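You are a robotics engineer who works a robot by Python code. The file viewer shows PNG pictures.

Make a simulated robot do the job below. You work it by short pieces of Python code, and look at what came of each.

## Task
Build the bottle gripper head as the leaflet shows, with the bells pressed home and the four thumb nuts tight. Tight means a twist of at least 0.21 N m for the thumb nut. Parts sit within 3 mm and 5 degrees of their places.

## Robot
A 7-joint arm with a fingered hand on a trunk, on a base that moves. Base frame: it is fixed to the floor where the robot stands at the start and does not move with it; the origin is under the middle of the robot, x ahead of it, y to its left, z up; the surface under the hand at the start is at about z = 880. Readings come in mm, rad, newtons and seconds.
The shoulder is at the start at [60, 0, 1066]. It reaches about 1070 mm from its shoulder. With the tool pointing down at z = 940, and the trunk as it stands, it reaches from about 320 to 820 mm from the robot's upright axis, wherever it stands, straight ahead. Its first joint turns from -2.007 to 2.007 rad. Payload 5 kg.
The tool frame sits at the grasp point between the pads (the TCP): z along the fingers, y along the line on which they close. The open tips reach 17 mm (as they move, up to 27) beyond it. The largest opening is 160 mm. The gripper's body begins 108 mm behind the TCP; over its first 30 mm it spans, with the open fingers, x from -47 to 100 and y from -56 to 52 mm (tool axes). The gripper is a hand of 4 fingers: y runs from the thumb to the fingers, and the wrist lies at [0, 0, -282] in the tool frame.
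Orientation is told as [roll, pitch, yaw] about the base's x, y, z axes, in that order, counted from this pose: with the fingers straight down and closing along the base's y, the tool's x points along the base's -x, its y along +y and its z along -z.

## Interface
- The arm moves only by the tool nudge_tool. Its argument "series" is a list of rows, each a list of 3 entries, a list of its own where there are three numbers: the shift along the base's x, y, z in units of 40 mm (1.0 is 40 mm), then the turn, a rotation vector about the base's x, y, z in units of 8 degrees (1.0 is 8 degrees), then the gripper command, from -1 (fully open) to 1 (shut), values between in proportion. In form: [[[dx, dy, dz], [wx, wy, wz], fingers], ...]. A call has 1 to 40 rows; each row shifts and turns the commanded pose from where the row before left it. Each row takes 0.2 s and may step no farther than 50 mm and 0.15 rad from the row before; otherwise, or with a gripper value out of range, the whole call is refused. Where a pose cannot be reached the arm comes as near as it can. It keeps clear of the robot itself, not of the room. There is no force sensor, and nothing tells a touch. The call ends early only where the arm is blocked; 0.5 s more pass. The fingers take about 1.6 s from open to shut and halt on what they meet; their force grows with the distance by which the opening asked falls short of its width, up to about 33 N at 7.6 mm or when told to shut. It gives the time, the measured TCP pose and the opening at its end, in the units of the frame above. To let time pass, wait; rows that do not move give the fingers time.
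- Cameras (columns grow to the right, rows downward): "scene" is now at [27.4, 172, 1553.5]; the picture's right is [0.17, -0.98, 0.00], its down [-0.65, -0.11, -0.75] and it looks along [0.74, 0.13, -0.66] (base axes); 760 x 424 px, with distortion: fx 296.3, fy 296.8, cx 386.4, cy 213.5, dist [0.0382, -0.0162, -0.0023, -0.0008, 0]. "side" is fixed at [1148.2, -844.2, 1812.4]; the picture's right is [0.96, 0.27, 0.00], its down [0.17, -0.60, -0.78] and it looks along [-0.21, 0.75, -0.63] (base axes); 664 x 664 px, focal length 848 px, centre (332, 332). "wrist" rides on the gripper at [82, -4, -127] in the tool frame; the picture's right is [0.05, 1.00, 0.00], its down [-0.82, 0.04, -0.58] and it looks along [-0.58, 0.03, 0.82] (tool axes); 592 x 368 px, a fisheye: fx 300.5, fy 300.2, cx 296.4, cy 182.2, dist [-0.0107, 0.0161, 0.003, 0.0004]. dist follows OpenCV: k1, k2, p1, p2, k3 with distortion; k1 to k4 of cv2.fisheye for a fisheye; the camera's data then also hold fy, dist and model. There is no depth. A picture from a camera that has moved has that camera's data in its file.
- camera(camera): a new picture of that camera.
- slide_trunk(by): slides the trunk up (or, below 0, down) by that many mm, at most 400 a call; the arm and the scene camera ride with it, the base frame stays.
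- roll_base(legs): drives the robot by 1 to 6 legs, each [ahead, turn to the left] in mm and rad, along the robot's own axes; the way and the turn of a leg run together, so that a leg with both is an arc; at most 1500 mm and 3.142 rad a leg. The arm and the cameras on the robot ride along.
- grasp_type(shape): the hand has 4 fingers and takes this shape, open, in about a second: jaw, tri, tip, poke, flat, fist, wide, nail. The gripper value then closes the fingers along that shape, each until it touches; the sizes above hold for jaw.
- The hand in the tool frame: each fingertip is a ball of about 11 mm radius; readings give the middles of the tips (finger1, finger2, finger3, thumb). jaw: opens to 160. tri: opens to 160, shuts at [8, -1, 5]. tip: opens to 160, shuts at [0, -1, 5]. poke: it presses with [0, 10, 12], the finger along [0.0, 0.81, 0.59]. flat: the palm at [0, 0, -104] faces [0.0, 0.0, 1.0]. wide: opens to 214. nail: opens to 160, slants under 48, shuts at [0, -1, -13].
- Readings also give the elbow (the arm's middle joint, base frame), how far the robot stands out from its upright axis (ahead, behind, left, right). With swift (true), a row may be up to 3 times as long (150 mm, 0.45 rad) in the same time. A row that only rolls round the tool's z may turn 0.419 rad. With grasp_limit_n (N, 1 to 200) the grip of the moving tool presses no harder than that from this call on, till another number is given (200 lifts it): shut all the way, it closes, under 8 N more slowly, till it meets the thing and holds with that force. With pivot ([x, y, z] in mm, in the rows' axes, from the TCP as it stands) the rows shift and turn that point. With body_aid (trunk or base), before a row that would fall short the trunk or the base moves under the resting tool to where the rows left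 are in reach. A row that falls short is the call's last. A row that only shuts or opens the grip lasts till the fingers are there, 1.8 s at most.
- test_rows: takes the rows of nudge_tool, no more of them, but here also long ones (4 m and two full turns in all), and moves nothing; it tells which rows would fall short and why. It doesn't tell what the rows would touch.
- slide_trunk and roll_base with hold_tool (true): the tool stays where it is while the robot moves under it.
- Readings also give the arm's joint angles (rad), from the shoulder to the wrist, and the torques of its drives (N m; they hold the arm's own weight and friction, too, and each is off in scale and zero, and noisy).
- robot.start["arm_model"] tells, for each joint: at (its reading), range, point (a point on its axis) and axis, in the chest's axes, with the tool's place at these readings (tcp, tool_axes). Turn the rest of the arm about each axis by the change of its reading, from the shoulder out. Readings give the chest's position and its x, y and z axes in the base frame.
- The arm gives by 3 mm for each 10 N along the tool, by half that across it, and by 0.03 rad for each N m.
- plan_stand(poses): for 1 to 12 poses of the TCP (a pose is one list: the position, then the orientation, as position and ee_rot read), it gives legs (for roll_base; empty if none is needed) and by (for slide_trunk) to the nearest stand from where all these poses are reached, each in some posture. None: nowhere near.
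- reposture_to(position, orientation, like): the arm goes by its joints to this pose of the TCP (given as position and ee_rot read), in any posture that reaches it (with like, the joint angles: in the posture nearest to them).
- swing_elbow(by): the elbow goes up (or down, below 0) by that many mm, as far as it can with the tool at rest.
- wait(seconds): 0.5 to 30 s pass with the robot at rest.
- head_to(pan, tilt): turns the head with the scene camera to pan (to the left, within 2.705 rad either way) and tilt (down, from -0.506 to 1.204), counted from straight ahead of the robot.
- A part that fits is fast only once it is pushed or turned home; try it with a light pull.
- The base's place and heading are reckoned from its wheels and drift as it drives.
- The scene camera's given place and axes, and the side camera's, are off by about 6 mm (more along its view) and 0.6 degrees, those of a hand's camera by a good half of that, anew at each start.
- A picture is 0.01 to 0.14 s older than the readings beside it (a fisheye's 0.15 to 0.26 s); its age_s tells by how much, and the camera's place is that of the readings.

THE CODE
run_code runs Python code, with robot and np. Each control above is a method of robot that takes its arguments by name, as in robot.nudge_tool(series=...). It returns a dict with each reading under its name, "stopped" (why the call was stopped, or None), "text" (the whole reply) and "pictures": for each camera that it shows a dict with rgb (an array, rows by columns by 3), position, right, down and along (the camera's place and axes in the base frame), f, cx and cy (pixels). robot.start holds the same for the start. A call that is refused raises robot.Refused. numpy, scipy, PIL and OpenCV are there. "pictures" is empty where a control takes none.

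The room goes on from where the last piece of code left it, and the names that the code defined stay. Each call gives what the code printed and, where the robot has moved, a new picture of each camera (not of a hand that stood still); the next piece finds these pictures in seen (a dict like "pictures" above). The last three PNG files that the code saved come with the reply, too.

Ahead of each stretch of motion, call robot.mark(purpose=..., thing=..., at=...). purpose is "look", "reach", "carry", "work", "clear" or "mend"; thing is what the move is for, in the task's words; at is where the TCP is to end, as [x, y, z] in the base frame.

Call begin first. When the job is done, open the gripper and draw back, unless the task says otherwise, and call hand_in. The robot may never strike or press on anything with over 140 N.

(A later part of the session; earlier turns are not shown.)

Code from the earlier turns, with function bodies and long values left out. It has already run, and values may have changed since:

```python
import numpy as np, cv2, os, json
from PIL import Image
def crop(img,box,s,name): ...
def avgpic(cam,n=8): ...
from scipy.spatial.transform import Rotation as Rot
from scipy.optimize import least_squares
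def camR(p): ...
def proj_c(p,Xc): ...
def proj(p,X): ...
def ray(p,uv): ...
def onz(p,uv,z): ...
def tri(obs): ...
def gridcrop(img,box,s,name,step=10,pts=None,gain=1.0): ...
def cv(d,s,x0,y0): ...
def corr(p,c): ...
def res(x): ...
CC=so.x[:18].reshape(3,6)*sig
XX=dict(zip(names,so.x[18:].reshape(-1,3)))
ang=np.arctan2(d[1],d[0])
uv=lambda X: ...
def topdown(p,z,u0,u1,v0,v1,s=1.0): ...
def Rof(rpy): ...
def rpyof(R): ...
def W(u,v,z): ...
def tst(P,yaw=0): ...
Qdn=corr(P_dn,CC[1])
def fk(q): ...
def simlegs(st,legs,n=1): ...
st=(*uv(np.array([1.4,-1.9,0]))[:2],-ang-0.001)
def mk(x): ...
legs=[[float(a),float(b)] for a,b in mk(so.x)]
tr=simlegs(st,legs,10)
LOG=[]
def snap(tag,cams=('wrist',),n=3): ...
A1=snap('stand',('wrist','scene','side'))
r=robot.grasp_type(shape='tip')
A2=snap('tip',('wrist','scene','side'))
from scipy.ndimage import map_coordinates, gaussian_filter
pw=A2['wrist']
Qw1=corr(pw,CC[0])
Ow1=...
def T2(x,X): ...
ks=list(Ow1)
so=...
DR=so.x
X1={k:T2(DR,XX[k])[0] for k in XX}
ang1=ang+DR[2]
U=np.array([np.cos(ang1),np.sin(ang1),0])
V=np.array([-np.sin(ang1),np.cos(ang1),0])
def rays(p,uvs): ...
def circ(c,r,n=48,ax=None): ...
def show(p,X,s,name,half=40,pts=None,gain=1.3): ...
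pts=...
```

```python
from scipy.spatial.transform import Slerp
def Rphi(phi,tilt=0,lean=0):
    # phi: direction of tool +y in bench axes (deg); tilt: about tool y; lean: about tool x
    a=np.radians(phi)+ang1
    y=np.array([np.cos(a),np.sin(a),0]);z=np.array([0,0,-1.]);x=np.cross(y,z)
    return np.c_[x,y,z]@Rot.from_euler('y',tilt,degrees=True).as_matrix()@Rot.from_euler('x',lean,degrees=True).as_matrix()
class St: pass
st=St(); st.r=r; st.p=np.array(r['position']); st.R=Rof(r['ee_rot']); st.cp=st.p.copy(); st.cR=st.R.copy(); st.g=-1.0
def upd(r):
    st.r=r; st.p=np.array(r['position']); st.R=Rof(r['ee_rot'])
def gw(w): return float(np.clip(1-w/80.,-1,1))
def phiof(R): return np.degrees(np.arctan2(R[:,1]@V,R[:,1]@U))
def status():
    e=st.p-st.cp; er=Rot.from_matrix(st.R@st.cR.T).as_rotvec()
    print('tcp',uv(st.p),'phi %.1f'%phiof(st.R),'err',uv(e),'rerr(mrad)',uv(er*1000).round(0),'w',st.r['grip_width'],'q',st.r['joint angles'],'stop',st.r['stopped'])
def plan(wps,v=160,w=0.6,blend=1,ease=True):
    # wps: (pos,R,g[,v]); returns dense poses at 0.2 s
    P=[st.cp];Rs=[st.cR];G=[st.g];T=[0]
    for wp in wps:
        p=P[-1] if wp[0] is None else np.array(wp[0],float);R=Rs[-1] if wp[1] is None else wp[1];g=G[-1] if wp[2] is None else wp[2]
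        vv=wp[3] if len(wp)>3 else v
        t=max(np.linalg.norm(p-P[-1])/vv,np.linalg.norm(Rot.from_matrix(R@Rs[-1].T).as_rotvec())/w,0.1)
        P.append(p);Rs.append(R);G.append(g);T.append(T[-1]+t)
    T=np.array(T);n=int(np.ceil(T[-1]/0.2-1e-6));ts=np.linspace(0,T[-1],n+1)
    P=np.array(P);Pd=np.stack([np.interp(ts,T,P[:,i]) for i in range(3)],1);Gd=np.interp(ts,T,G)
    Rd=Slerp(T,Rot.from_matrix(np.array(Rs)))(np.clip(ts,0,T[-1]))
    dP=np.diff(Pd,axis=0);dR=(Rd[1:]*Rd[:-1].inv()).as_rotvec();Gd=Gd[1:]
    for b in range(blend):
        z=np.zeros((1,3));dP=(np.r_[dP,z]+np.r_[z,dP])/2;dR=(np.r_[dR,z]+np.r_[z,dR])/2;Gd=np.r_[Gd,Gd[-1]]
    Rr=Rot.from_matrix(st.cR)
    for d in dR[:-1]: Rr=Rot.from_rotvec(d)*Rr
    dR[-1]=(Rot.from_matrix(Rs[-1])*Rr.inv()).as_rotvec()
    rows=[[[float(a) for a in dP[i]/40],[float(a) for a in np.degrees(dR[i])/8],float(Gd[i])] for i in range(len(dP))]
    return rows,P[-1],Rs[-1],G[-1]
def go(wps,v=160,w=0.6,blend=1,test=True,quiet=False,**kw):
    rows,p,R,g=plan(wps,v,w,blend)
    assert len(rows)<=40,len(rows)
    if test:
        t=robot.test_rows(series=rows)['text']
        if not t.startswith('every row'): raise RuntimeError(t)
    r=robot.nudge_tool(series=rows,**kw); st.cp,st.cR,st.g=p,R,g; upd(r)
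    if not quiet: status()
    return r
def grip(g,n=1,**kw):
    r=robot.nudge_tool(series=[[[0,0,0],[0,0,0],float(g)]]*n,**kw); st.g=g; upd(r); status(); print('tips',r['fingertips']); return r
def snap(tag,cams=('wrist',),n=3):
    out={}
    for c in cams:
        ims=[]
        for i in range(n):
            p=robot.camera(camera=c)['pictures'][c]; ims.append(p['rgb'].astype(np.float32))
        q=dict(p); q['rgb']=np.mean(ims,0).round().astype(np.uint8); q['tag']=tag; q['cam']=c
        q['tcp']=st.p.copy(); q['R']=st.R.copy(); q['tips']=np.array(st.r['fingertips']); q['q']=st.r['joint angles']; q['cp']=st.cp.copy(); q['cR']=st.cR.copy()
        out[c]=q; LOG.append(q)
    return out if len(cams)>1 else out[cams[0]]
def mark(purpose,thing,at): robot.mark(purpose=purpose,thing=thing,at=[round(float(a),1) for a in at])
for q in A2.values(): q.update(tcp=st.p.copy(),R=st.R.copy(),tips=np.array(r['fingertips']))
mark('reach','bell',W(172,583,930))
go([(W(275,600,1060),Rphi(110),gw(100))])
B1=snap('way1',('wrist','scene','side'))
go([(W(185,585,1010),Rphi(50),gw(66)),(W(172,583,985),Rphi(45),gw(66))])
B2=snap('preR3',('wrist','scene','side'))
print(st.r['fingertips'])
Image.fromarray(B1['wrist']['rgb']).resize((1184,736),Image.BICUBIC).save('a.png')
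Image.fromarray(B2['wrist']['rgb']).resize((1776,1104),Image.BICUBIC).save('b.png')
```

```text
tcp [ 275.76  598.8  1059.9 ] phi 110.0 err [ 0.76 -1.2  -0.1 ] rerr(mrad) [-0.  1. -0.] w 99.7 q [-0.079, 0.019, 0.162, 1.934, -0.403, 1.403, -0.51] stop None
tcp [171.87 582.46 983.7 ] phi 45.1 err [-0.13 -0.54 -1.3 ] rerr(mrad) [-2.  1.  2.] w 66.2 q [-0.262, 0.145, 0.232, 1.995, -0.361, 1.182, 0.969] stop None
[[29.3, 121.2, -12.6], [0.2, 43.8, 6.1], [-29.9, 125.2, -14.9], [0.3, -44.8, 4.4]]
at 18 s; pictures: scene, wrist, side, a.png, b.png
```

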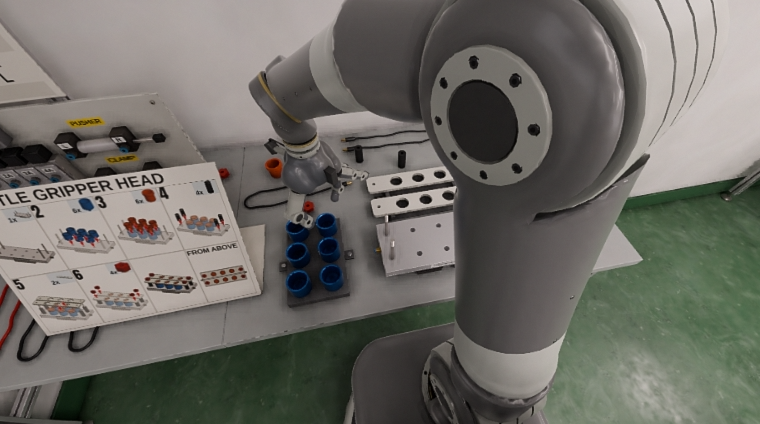

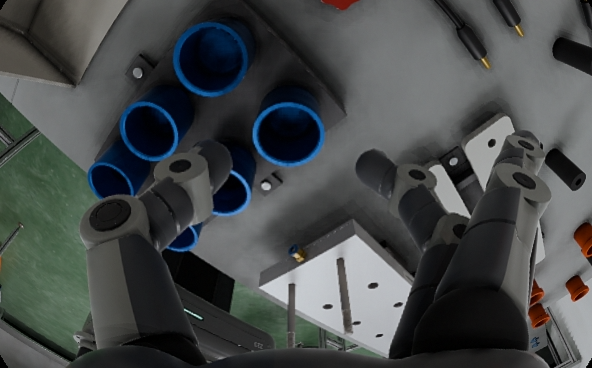

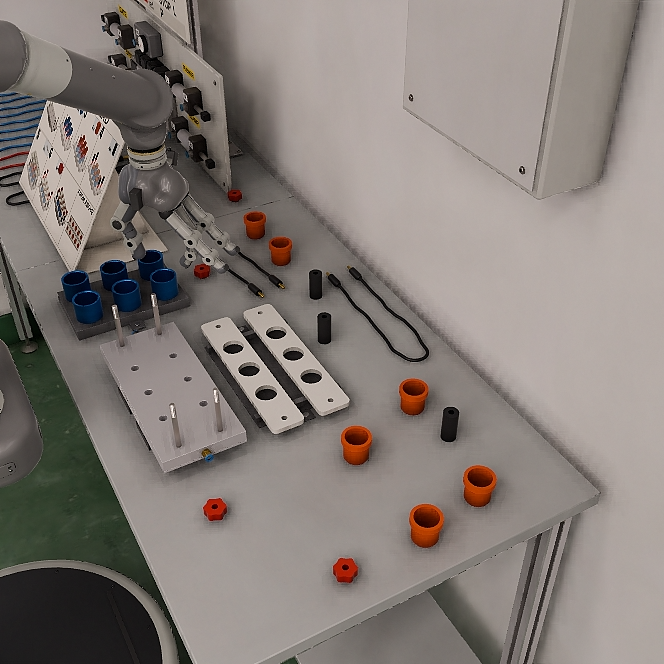

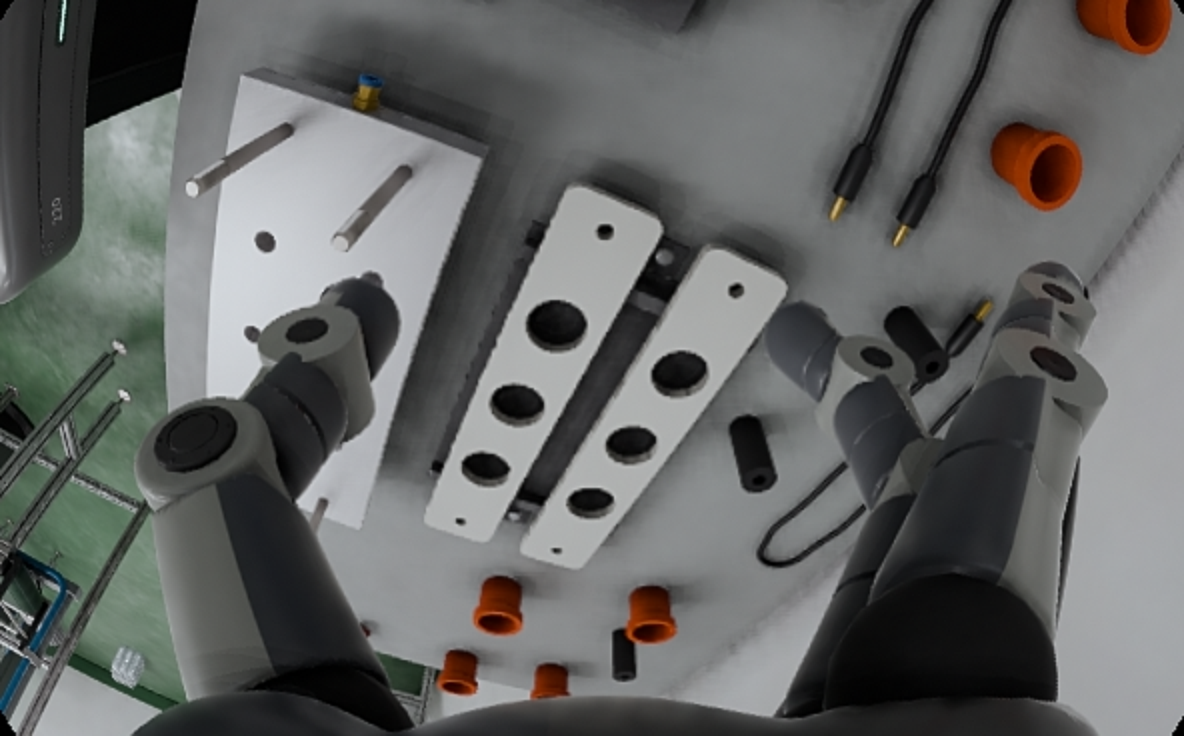

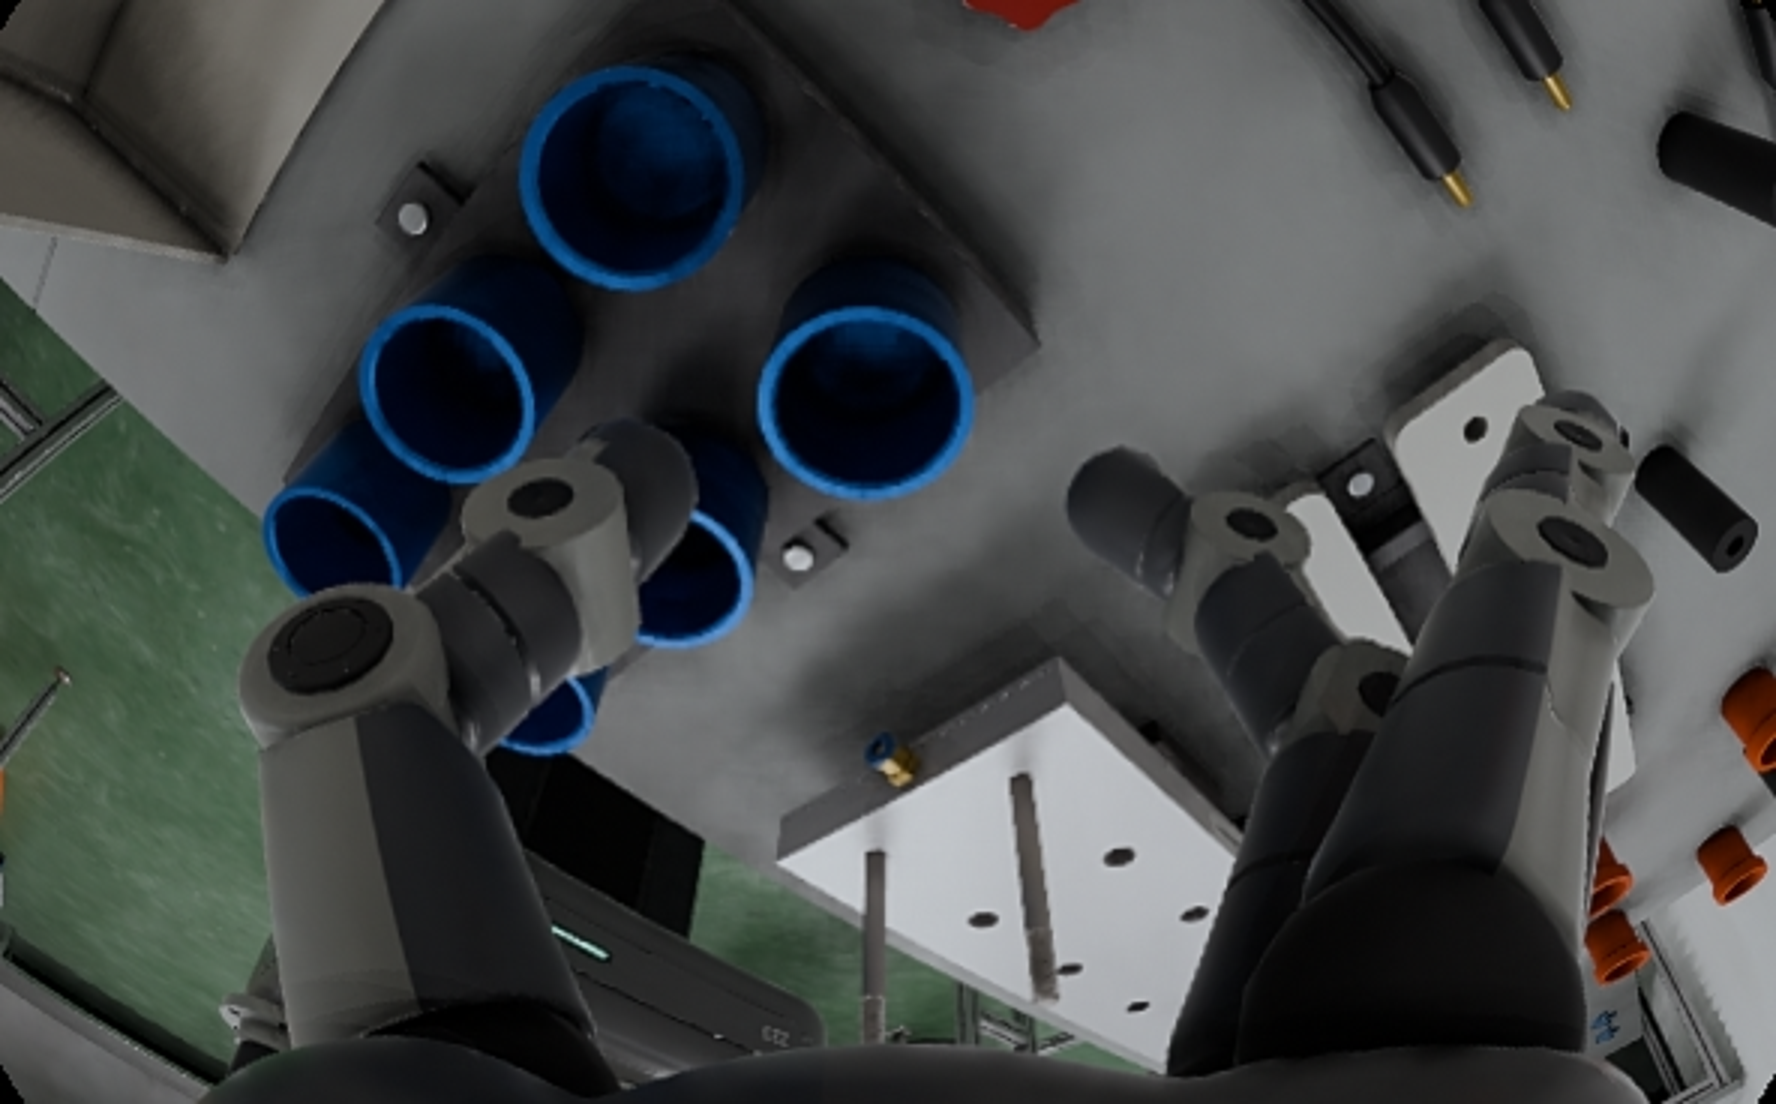

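```python
def chan(p,kind):
    key='_c'+kind
    if key not in p:
        a=p['rgb'].astype(np.float32)
        c={'gray':a.mean(2),'blue':a[...,2]-a[...,0],'orange':a[...,0]-a[...,2],'red':a[...,0]-a[...,1],'R':a[...,0],'B':a[...,2]}[kind]
        p[key]=gaussian_filter(c,0.5)
    return p[key]
def edges(p,q,c,r,kind,pol,win=3,thr=6,n=None,ax=None,sel=None):
    # pol=+1: channel rises outward
    c0=proj(q,c)[0]; rp=np.linalg.norm(proj(q,circ(c,r,8,ax))-c0,axis=1).mean()
    if n is None: n=int(np.clip(rp*3,16,72))
    P3=circ(c,r,n,ax);P=proj(q,P3);t=np.roll(P,-1,0)-np.roll(P,1,0);N=np.c_[t[:,1],-t[:,0]];N/=np.linalg.norm(N,axis=1)[:,None]
    N*=np.sign(((P-c0)*N).sum(1))[:,None]
    s=np.arange(-win-1,win+1.01,0.25);G=P[:,None,:]+s[None,:,None]*N[:,None,:]
    I=map_coordinates(chan(p,kind),[G[...,1],G[...,0]],order=1,mode='nearest')
    D=pol*(I[:,4:]-I[:,:-4]);sd=s[2:-2];k=D.argmax(1);out=[];h,w=p['rgb'].shape[:2]
    for i in range(n):
        j=k[i]
        if j<3 or j>len(sd)-4 or D[i,j]<thr or not(3<P[i,0]<w-4 and 3<P[i,1]<h-4): continue
        if sel is not None and not sel(P3[i]): continue
        ww=np.clip(D[i,j-3:j+4]-0.5*D[i,j],0,None);out.append(P[i]+N[i]*(ww@sd[j-3:j+4])/ww.sum())
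    return np.array(out).reshape(-1,2)
def cres(o,Rc,dc,c,r,f=300.,ax=None):
    # residual in px of camera rays dc against a circle
    d=dc@Rc.T
    if ax is not None:
        M=Rot.from_rotvec([-ax[1],ax[0],0]).as_matrix(); d=d@M; o=(o-c)@M+c
    t=(c[2]-o[2])/d[:,2];X=o+d*t[:,None]-c;rho=np.hypot(X[:,0],X[:,1]);e=X/rho[:,None]
    tg=np.c_[-e[:,1],e[:,0],0*rho];m=np.cross(d,tg);m/=np.linalg.norm(m,axis=1)[:,None]
    return (rho-r)*np.abs((m*e).sum(1))/np.abs(t)*f
# model, in bench axes
M=dict(pu=438.5,pv=492,pa=0,pz=923.5,au=438.5,av=628,aa=0,bu=438.5,bv=708,ba=0,barz=901.5,bellz=935.5,linz=922,spz=932,nutz=896,studh=80,
       r_hole=6.3,r_big=16,r_small=4.8,r_bo=23.3,r_bi=19.5,r_lo=21.5,r_li=16,r_sb=4.6,r_so=10,r_nb=4,r_st=4)
for k in ['R1','R2','R3','L1','L2','L3','oa','ob','oc','od','oe','of','s1','s2','s3','s4','na','nb','nc','nd']:
    M[k+'u'],M[k+'v']=uv(X1[k])[:2]
def loc(M,k):
    if k[0] in 'FB' or k[:2] in('sF','sB'):
        if k[0]=='s': a,b,z=(-128 if k[2]=='L' else 128),(-32 if k[1]=='F' else 32),M['pz']+M['studh']
        else: a,b,z=(int(k[1])-2)*64,(-32 if k[0]=='F' else 32),M['pz']
        t=M['pa']/1000;return W(M['pu']+a-t*b,M['pv']+b+t*a,z)
    if k[0] in 'ab':
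        a={'_L':-128,'1':-64,'2':0,'3':64,'_R':128}[k[1:]];t=M[k[0]+'a']/1000;return W(M[k[0]+'u']+a*np.cos(t),M[k[0]+'v']+np.sin(t)*a,M['barz'])
    return W(M[k+'u'],M[k+'v'],M[{'R':'bellz','L':'bellz','o':'linz','s':'spz','n':'nutz'}[k[0]]])
def feats(k):
    if k[0] in 'FB': return [('r_hole','gray',1,10)]
    if k[:2] in('sF','sB'): return []
    if k[0] in 'ab': return [('r_small' if k[1]=='_' else 'r_big','gray',1,12)]
    return {'R':[('r_bo','blue',-1,10),('r_bi','blue',1,10)],'L':[('r_bo','blue',-1,10),('r_bi','blue',1,10)],'o':[('r_lo','orange',-1,14),('r_li','orange',1,10)],'s':[('r_sb','gray',1,5)],'n':[('r_nb','red',1,12)]}[k[0]]
CW=CC[0].copy()
VIEWS=[]
def addview(p,ks,pre=None):
    v=dict(p=p,ks=ks,d=np.zeros(6),E=[]);VIEWS.append(v)
    if pre:
        so=least_squares(lambda x:np.r_[(proj(corr(corr(p,CW),x),np.array([loc(M,k) for k in pre]))-np.array(list(pre.values()))).ravel(),x/[3,3,3,.01,.01,.01]],np.zeros(6));v['d']=so.x
    return v
def vcam(v): return corr(corr(v['p'],CW),v['d'])
def extract(v,win=2.5):
    q=vcam(v);v['E']=[]
    for k in v['ks']:
        for rk,kind,pol,thr in feats(k):
            e=edges(v['p'],q,loc(M,k),M[rk],kind,pol,win,thr)
            if len(e)>=6: v['E'].append((k,rk,rays(v['p'],e),e))
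SIGD=np.array([.3,.3,.3,.001,.001,.001])
def ba(free=None,verbose=True):
    global CW
    keys=list(M) if free is None else free;m0=np.array([M[k] for k in keys]);nv=len(VIEWS)
    def unpack(x):
        Mx=dict(M);Mx.update(zip(keys,m0+x[6+6*nv:]));return x[:6]*[1,1,1,.003,.003,.003],x[6:6+6*nv].reshape(nv,6)*SIGD,Mx
    def f(x):
        cw,D,Mx=unpack(x);r=[cw/[3,3,4,.007,.007,.007],x[6:6+6*nv],x[6+6*nv:]/10];L={}
        for v,d in zip(VIEWS,D):
            q=corr(corr(v['p'],cw),d);Rc=np.c_[q['right'],q['down'],q['along']]
            for k,rk,dc,e in v['E']:
                if k not in L: L[k]=loc(Mx,k)
                z=cres(q['position'],Rc,dc,L[k],Mx[rk])/0.3
                r.append(np.sign(z)*np.sqrt(np.log1p(z*z))*min(1,np.sqrt(10/len(z))))
        return np.concatenate(r)
    x0=np.r_[CW/[1,1,1,.003,.003,.003],np.array([v['d']/SIGD for v in VIEWS]).ravel(),np.zeros(len(keys))]
    so=least_squares(f,x0,max_nfev=25,diff_step=None)
    CW,D,Mx=unpack(so.x);M.update(Mx)
    for v,d in zip(VIEWS,D): v['d']=d
    if verbose:
        sd=np.sqrt(np.diag(np.linalg.inv(so.jac.T@so.jac)))
        print('CW',CW[:3],CW[3:]*1000,'sd',sd[:3],sd[3:6]*3)
        for v in VIEWS: print(v['p']['tag'],v['d'][:3],v['d'][3:]*1000)
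        print({k:round(float(M[k]),1) for k in keys})
def overlay(v,name,s=3):
    q=vcam(v);pts=np.vstack([circ(loc(M,k),M[f[0]],24) for k in v['ks'] for f in feats(k)])
    gridcrop(v['p']['rgb'],(0,0,592,368),s,name,20,proj(q,pts),1.3)
bars=['a_L','a1','a2','a3','a_R','b_L','b1','b2','b3','b_R']
addview(A2['wrist'],bars+['R3','L3','oa','od','s1','s2','nc'],pre={k:Ow1[k] for k in bars+['nc','s2','oa']})
addview(B1['wrist'],bars+['F1','oe','oa','ob','s2'],pre={k:(a/2-.5,b/2-.5) for k,(a,b) in dict(a_L=(605,232),a1=(556,325),a2=(518,404),a3=(486,468),a_R=(461,521),b_L=(736,290),b1=(680,373),b2=(631,444),b3=(590,503),b_R=(557,550),F1=(265,241),oe=(1053,174),sFL=(193,187),sBL=(340,242)).items()})
addview(B2['wrist'],['R3','L3','L2','L1','R2','F1','B1','B2','F3','F2','b_L'],pre={k:(a/3-.5,b/3-.5) for k,(a,b) in dict(R3=(866,403),L3=(632,178),L2=(448,393),L1=(333,546),F1=(983,919),B1=(1119,856),B2=(1195,913),F2=(1071,968),F3=(1138,1006),b_L=(1475,429)).items()})
import time;t0=time.time()
for it in range(2):
    for v in VIEWS: extract(v,2.5 if it==0 else 1.75)
    ba(verbose=it==1)
print(time.time()-t0)
overlay(VIEWS[1],'a.png');overlay(VIEWS[2],'b.png')
```

```text
CW [ 3.35 -2.13 -2.47] [ -8.51   3.7  -11.19] sd [0.63 1.64 2.27] [1.31 2.52 3.14]
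tip [-0.29 -0.63  0.07] [ 2.15 -3.67  3.96]
way1 [ 0.86  0.44 -0.02] [-2.26  4.61 -3.44]
preR3 [-0.54  0.17 -0.06] [-0.07 -0.87 -0.76]
{'pu': 437.8, 'pv': 489.3, 'pa': 7.7, 'pz': 923.4, 'au': 436.3, 'av': 624.0, 'aa': 6.7, 'bu': 436.3, 'bv': 704.1, 'ba': 5.2, 'barz': 899.1, 'bellz': 937.0, 'linz': 922.3, 'spz': 933.1, 'nutz': 895.2, 'studh': 80.0, 'r_hole': 5.8, 'r_big': 17.2, 'r_small': 4.4, 'r_bo': 23.5, 'r_bi': 19.6, 'r_lo': 22.5, 'r_li': 16.6, 'r_sb': 4.3, 'r_so': 10.0, 'r_nb': 3.5, 'r_st': 4.0, 'R1u': 172.1, 'R1v': 442.8, 'R2u': 172.8, 'R2v': 507.8, 'R3u': 172.2, 'R3v': 577.4, 'L1u': 103.3, 'L1v': 437.3, 'L2u': 103.0, 'L2v': 507.3, 'L3u': 102.5, 'L3v': 576.9, 'oau': 664.8, 'oav': 689.8, 'obu': 621.4, 'obv': 813.9, 'ocu': 842.0, 'ocv': 700.3, 'odu': 813.4, 'odv': 799.6, 'oeu': 152.3, 'oev': 824.3, 'ofu': 43.7, 'ofv': 821.7, 's1u': 285.3, 's1v': 822.4, 's2u': 404.8, 's2v': 776.2, 's3u': 703.4, 's3v': 835.8, 's4u': -170.6, 's4v': 701.3, 'nau': 672.8, 'nav': 469.5, 'nbu': 844.8, 'nbv': 576.5, 'ncu': 124.1, 'ncv': 665.9, 'ndu': -111.9, 'ndv': 844.6}
56.36076903343201
at 18 s; pictures: a.png, b.png
```

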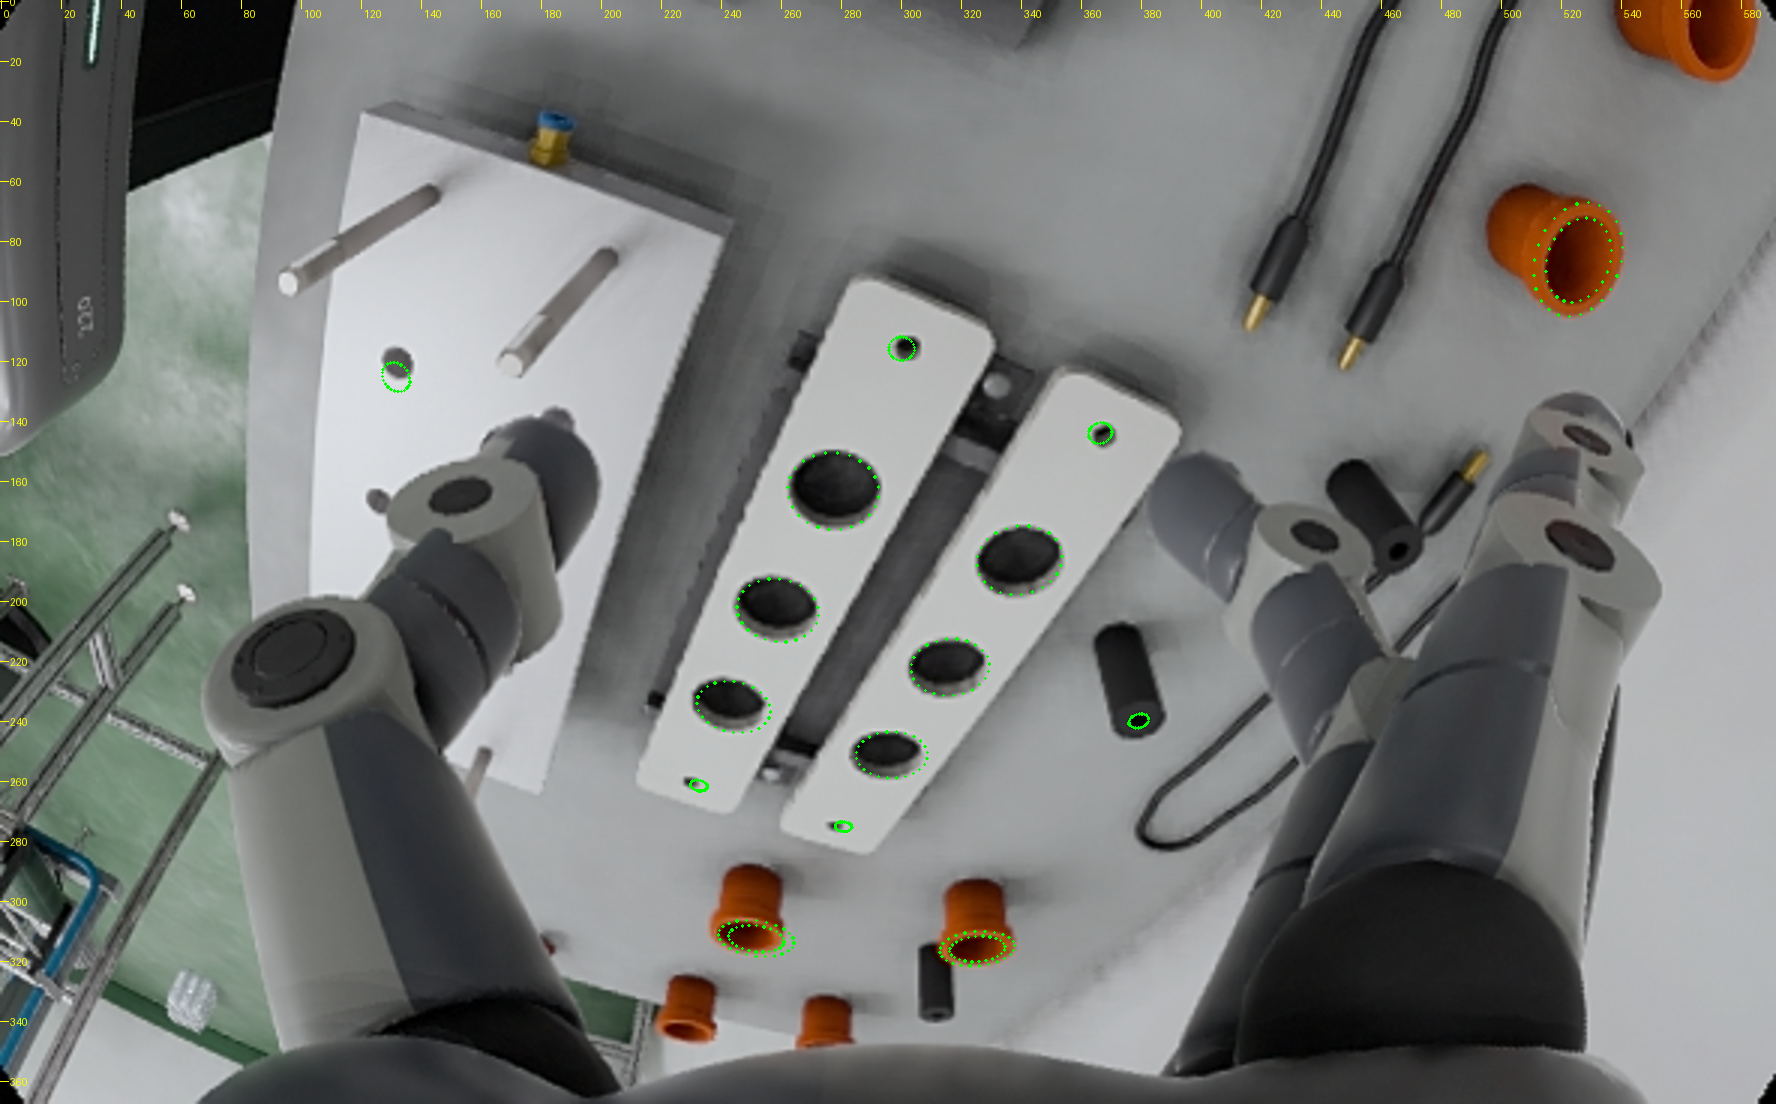

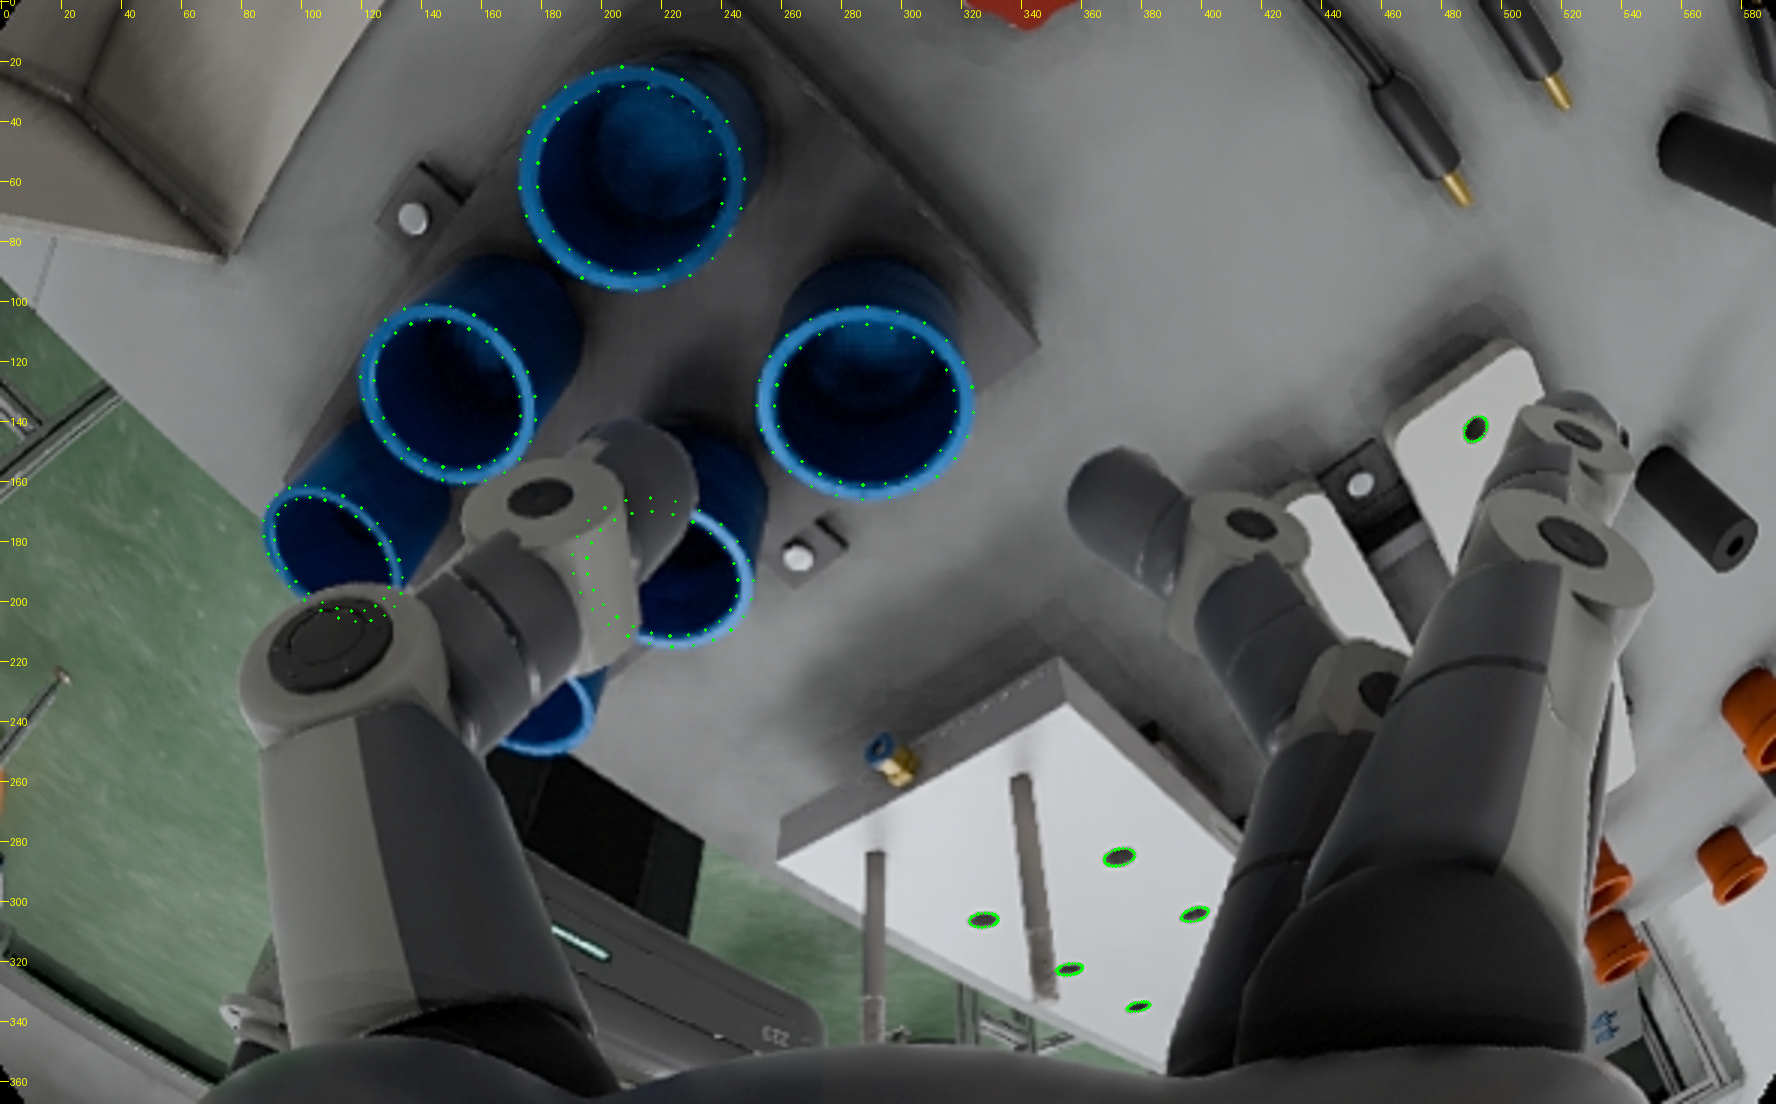

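```python
ims=[robot.camera(camera='wrist') for i in range(4)]
print(ims[0]['text'])
ref=B2['wrist']
for r_ in ims:
    p=r_['pictures']['wrist'];a=p['rgb'].astype(np.float32).mean(2);b=ref['rgb'].astype(np.float32).mean(2)
    print(p['age_s'],p['position']-ref['position'],(np.array(p['right'])-ref['right'])*1000,a.mean(),b.mean(),cv2.phaseCorrelate(a[20:170,160:340],b[20:170,160:340])[0])
PTS=[(A2['wrist'],{k:(a/3-.5,b/3-.5) for k,(a,b) in dict(a_R=(382,120),a3=(539,103),a2=(716,95),a1=(904,98),a_L=(1091,117),b_R=(411,316),b3=(556,310),b2=(719,308),b1=(892,313),b_L=(1064,326),nc=(1488,296),s2=(792,527),s1=(1084,633),oa=(188,315),R3=(1512,81),L3=(1648,130)).items()}),
(B1['wrist'],{k:(a/3-.5,b/3-.5) for k,(a,b) in dict(a_L=(908,348),a1=(835,490),a2=(776,608),a3=(729,704),a_R=(691,782),b_L=(1104,435),b1=(1020,560),b2=(947,667),b3=(885,754),b_R=(835,826),F1=(397,362),oe=(1579,260),sFL=(288,283),sBL=(510,363),s2=(1139,721),s1=(1399,551),oa=(748,936),ob=(977,947)).items()}),
(B2['wrist'],{k:(a/3-.5,b/3-.5) for k,(a,b) in dict(R3=(866,403),L3=(632,178),L2=(448,393),L1=(333,546),F1=(983,919),B1=(1119,856),B2=(1195,913),F2=(1071,968),F3=(1138,1006),b_L=(1475,429),s2=(1735,545),sBL=(1046,995)).items()})]
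keys=list(M);m0=np.array([M[k] for k in keys])
def f(x):
    Mx=dict(zip(keys,m0+x[24:]));cw=x[:6]*[3,3,4,.007,.007,.007];r=[x[:24],x[24:]/15]
    for i,(p,O) in enumerate(PTS):
        q=corr(corr(p,cw),x[6+6*i:12+6*i]*SIGD);r.append(((proj(q,np.array([loc(Mx,k) for k in O]))-np.array(list(O.values())))/.4).ravel())
    return np.concatenate(r)
so=least_squares(f,np.zeros(24+len(keys)));print(so.x[:6]*[3,3,4,7,7,7]);print(so.x[6:24].reshape(3,6));print(so.fun[24+len(keys):]*.4)
Mx=dict(zip(keys,m0+so.x[24:]));print({k:round(float(v),1) for k,v in Mx.items()})
```

```text
taken
0.248 [0. 0. 0.] [0. 0. 0.] 70.52465 70.64795 (0.006977599911650145, -0.00929169511756811)
0.248 [0. 0. 0.] [0. 0. 0.] 68.720795 70.64795 (-0.003701274835250956, 0.008542394049442237)
0.248 [0. 0. 0.] [0. 0. 0.] 75.43321 70.64795 (-0.0006212044206961309, 0.01669215860147233)
0.248 [0. 0. 0.] [0. 0. 0.] 69.36896 70.64795 (-0.012234254528706856, 0.0031995293295636884)
[  1.51  -1.25  -1.89  -7.5   10.05 -15.35]
[[-0.85 -1.86 -0.92  1.74 -3.77  5.71]
 [ 3.19  1.24  1.64 -2.29  5.62 -7.77]
 [-2.29  0.58 -0.76  0.4  -1.65  1.75]]
[ 0.42 -1.19 -0.22 -0.52 -0.17 -0.05  0.41  0.69  0.53  0.27 -0.16 -1.33 -0.36 -0.67 -0.35  0.13 -0.13  0.51 -0.1   0.13 -0.    0.   -0.01  0.19 -0.68  0.96
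 -0.24 -0.89  0.14  0.18 -0.67  0.23 -0.81 -0.02 -0.21  0.27  0.17  0.56  0.5   0.69  1.    0.59 -1.06 -0.78 -0.44  0.06  0.25  0.04  1.08  0.22  1.31 -0.08
 -0.2   1.42 -0.    0.   -0.06  0.15  0.61 -0.32  0.41 -0.73 -0.61 -1.29  1.18  0.48 -0.    0.   -0.01  0.15 -0.29  0.01 -0.   -0.   -0.    0.   -0.3  -0.18
  0.08 -0.51 -0.   -0.15 -0.8   0.04 -0.14 -0.02  0.38 -0.63  0.33  0.93 -0.27  0.39]
{'pu': 435.0, 'pv': 490.6, 'pa': 9.2, 'pz': 924.2, 'au': 436.3, 'av': 624.9, 'aa': 2.9, 'bu': 435.9, 'bv': 704.5, 'ba': 5.8, 'barz': 898.7, 'bellz': 936.4, 'linz': 920.8, 'spz': 929.7, 'nutz': 895.6, 'studh': 79.6, 'r_hole': 5.8, 'r_big': 17.2, 'r_small': 4.4, 'r_bo': 23.5, 'r_bi': 19.6, 'r_lo': 22.5, 'r_li': 16.6, 'r_sb': 4.3, 'r_so': 10.0, 'r_nb': 3.5, 'r_st': 4.0, 'R1u': 172.1, 'R1v': 442.8, 'R2u': 172.8, 'R2v': 507.8, 'R3u': 171.5, 'R3v': 577.0, 'L1u': 102.7, 'L1v': 440.1, 'L2u': 103.1, 'L2v': 507.2, 'L3u': 102.3, 'L3v': 576.2, 'oau': 665.2, 'oav': 691.2, 'obu': 618.6, 'obv': 816.6, 'ocu': 842.0, 'ocv': 700.3, 'odu': 813.4, 'odv': 799.6, 'oeu': 150.6, 'oev': 823.6, 'ofu': 43.7, 'ofv': 821.7, 's1u': 284.3, 's1v': 827.0, 's2u': 404.9, 's2v': 779.6, 's3u': 703.4, 's3v': 835.8, 's4u': -170.6, 's4v': 701.3, 'nau': 672.8, 'nav': 469.5, 'nbu': 844.8, 'nbv': 576.5, 'ncu': 123.6, 'ncv': 665.6, 'ndu': -111.9, 'ndv': 844.6}
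at 18 s; pictures: none, as the robot has not moved
```

```python
print(st.r['time_s'])
r=robot.wait(seconds=0.5);upd(r);status();print(r['time_s'])
B3=snap('preR3b')
a=B3['rgb'].astype(np.float32).mean(2)
print(B3['position']-ref['position'],(B3['right']-ref['right'])*1000,(B3['along']-ref['along'])*1000,cv2.phaseCorrelate(a[20:170,160:340],b[20:170,160:340])[0],cv2.phaseCorrelate(a[220:340,250:400],b[220:340,250:400])[0])
for q in [A2['wrist'],B1['wrist'],B2['wrist'],B3]:
    print(q['R'].T@(q['position']-q['tcp']),Rot.from_matrix(q['R'].T@camR(q)).as_rotvec()*1000,q['age_s'])
```

```text
18.4
tcp [172.01 582.61 983.8 ] phi 45.2 err [ 0.01 -0.39 -1.2 ] rerr(mrad) [-2.  1.  4.] w 66.3 q [-0.26, 0.145, 0.232, 1.995, -0.36, 1.182, 0.965] stop None
18.9
[ 0.1 -0.1  0.3] [-0.1  1.5 -0.1] [ 0.7  1.  -0.7] (-0.9963727454136517, -0.35569391857838184) (-1.103419875824983, -1.0930607129663699)
[  80.49   -4.95 -125.71] [-489.27 -468.51 1465.4 ] 0.232
[  80.62   -3.83 -125.72] [-490.9  -466.71 1467.81] 0.243
[  81.48   -5.11 -126.87] [-490.52 -465.38 1468.71] 0.248
[  81.38   -5.05 -127.07] [-489.44 -464.75 1469.41] 0.259
at 19 s; pictures: scene, wrist, side
```

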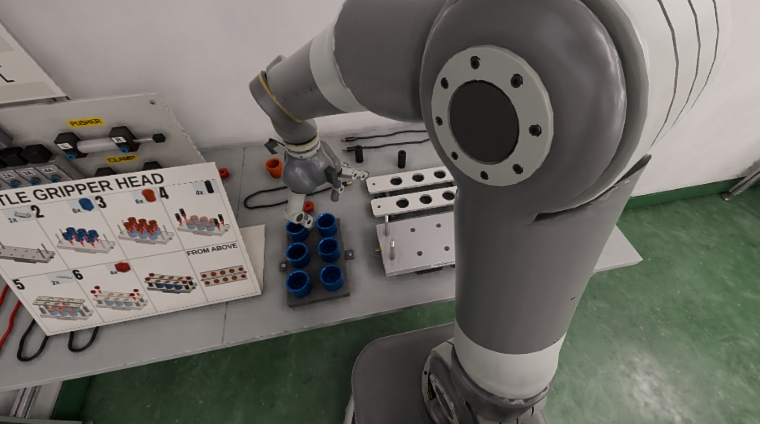

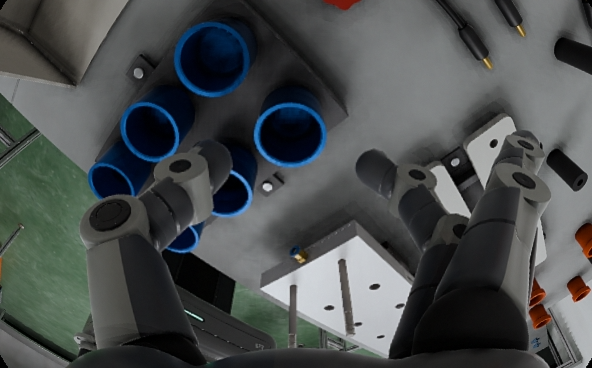

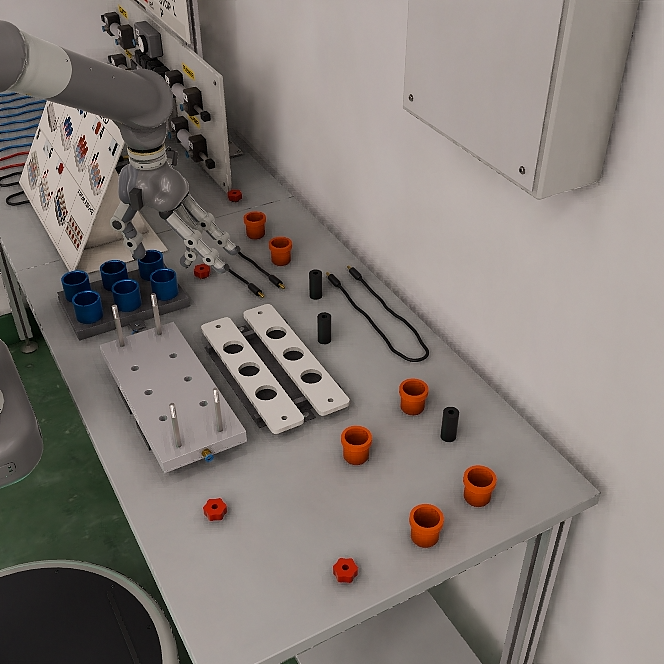

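```python
print(os.cpu_count())
def rv(v):
    t=np.linalg.norm(v)
    if t<1e-12: return np.eye(3)
    k=v/t;K=np.array([[0,-k[2],k[1]],[k[2],0,-k[0]],[-k[1],k[0],0]]);return np.eye(3)+np.sin(t)*K+(1-np.cos(t))*K@K
def cpose(p,cw,d):
    if '_R' not in p: p['_R']=camR(p)
    R=p['_R'];o=p['position']+R@cw[:3];R=R@rv(cw[3:]);return o+R@d[:3],R@rv(d[3:])
def cresv(o,Rc,dc,C,r):
    d=dc@Rc.T;t=(C[:,2]-o[2])/d[:,2];X=o+d*t[:,None]-C;rho=np.hypot(X[:,0],X[:,1]);ex,ey=X[:,0]/rho,X[:,1]/rho
    de=d[:,0]*ex+d[:,1]*ey
    return (rho-r)*np.abs(d[:,2])/np.sqrt(d[:,2]**2+de**2)/np.abs(t)*300
def pack(v):
    E=v['E'];v['dc']=np.vstack([e[2] for e in E]);v['ix']=np.concatenate([[i]*len(e[2]) for i,e in enumerate(E)]).astype(int);v['wt']=np.concatenate([[min(1,np.sqrt(10/len(e[2])))]*len(e[2]) for e in E])
def vres(v,cw,d,Mx):
    o,Rc=cpose(v['p'],cw,d);C=np.array([loc(Mx,e[0]) for e in v['E']]);r=np.array([Mx[e[1]] for e in v['E']])
    return cresv(o,Rc,v['dc'],C[v['ix']],r[v['ix']])
def ba(views=None,fixed=(),verbose=True,iters=8,fixcw=False):
    global CW
    views=VIEWS if views is None else views
    for v in views: pack(v)
    cw=CW.copy();Mx=dict(M);D=[v['d'].copy() for v in views];nv=len(views)
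    def dep(v):
        out=set()
        for e in v['E']:
            k=e[0];out.add(e[1])
            if k[0] in 'FB': out|={'pu','pv','pa','pz'}
            elif k[:2] in('sF','sB'): out|={'pu','pv','pa','pz','studh'}
            elif k[0] in 'ab': out|={k[0]+'u',k[0]+'v',k[0]+'a','barz'}
            else: out|={k+'u',k+'v',{'R':'bellz','L':'bellz','o':'linz','s':'spz','n':'nutz'}[k[0]]}
        return [k for k in out if k not in fixed]
    deps=[dep(v) for v in views];keys=sorted(set(sum(deps,[])));N=6+6*nv+len(keys);ki={k:6+6*nv+i for i,k in enumerate(keys)};eps=np.array([.01]*3+[1e-5]*3)
    for it in range(iters):
        H=np.zeros((N,N));g=np.zeros(N);s=np.array([3,3,4,.007,.007,.007]);H[range(6),range(6)]+=1/s**2;g[:6]+=cw/s**2
        if fixcw: H[range(6),range(6)]+=1e8/s**2
        for k in keys: H[ki[k],ki[k]]+=1/100.;g[ki[k]]+=(Mx[k]-M[k])/100.
        for i,v in enumerate(views):
            sd=v.get('sig',SIGD);ii=np.arange(6+6*i,12+6*i);H[ii,ii]+=1/sd**2;g[ii]+=D[i]/sd**2
            r0=vres(v,cw,D[i],Mx);J=[]
            for j in range(6): J.append((vres(v,cw,D[i]+np.eye(6)[j]*eps[j],Mx)-r0)/eps[j])
            J=J+J
            for k in deps[i]:
                Mx[k]+=.01;J.append((vres(v,cw,D[i],Mx)-r0)/.01);Mx[k]-=.01
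            idx=np.r_[np.arange(6),ii,[ki[k] for k in deps[i]]].astype(int);J=np.array(J).T
            sc=max(0.35,2.0*0.6**it);w=v['wt']**2/.3**2/(1+(r0/sc)**2);v['r0']=r0
            H[np.ix_(idx,idx)]+=J.T@(J*w[:,None]);g[idx]+=J.T@(w*r0)
        dx=-np.linalg.solve(H,g);cw=cw+dx[:6]
        for i in range(nv): D[i]=D[i]+dx[6+6*i:12+6*i]
        for k in keys: Mx[k]+=dx[ki[k]]
    CW=cw;M.update(Mx)
    for v,d in zip(views,D): v['d']=d
    if verbose:
        sd=np.sqrt(np.diag(np.linalg.inv(H)))
        print('CW',CW[:3],CW[3:]*1000,'sd',sd[:3],sd[3:6]*1000)
        for v in views[-8:]: print(v['p']['tag'],v['d'][:3],v['d'][3:]*1000,'medres %.2f'%np.median(np.abs(v['r0'])))
        print(' '.join('%s=%.1f(%.1f)'%(k,M[k],sd[ki[k]]) for k in keys))
LOOSE=np.array([3,3,3,.012,.012,.012])
M.update(Mx);CW=so.x[:6]*[3,3,4,.007,.007,.007]
for i,v in enumerate(VIEWS): v['d']=so.x[6+6*i:12+6*i]*SIGD
VIEWS[1]['sig']=LOOSE;VIEWS[2]['sig']=LOOSE
addview(B3,VIEWS[2]['ks'],pre={k:(a+1,b+.5) for k,(a,b) in PTS[2][1].items() if k[0] in 'RLFB'})
t0=time.time()
for it in range(3):
    for v in VIEWS: extract(v,2.5 if it<2 else 1.75)
    ba(verbose=it==2)
print(time.time()-t0)
overlay(VIEWS[1],'a.png');overlay(VIEWS[0],'b.png')
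```

```text
2
CW [ 2.47 -1.06 -2.87] [-3.72 -1.11 -5.43] sd [0.56 1.65 2.27] [1.54 2.53 3.3 ]
tip [ 0.01  0.11 -0.18] [0.02 0.04 0.65] medres 0.16
way1 [-1.45  0.71  1.14] [ -7.59  17.92 -28.47] medres 0.19
preR3 [ 1.   -0.01 -1.21] [-2.3   2.16 -2.64] medres 0.23
preR3b [ 0.01 -0.13  0.16] [-0.02 -0.2  -0.54] medres 0.24
L1u=102.6(1.0) L1v=438.1(0.8) L2u=102.5(0.7) L2v=508.1(0.8) L3u=102.3(0.5) L3v=577.9(0.7) R2u=172.3(0.7) R2v=508.3(0.6) R3u=172.1(0.5) R3v=578.2(0.5) aa=4.4(4.0) au=436.9(0.4) av=624.2(0.8) ba=3.8(4.0) barz=900.6(2.7) bellz=938.2(2.7) bu=436.7(0.3) bv=704.3(0.8) linz=921.9(2.9) ncu=123.8(6.3) ncv=667.1(2.1) nutz=895.6(7.7) oau=667.0(1.1) oav=690.1(1.7) obu=619.8(1.5) obv=819.3(1.7) odu=816.1(1.8) odv=799.7(2.4) oeu=150.4(0.8) oev=819.4(1.2) pa=2.5(4.2) pu=437.8(1.0) pv=488.6(0.9) pz=923.9(2.8) r_bi=19.7(0.1) r_big=17.2(0.0) r_bo=23.6(0.1) r_hole=5.8(0.1) r_li=16.5(0.1) r_lo=22.5(0.1) r_nb=3.6(0.2) r_sb=4.4(0.1) r_small=4.4(0.0) s1u=285.0(0.8) s1v=826.5(0.7) s2u=406.2(0.6) s2v=779.5(0.8) spz=929.9(2.8)
1.728442907333374
at 19 s; pictures: a.png, b.png
```

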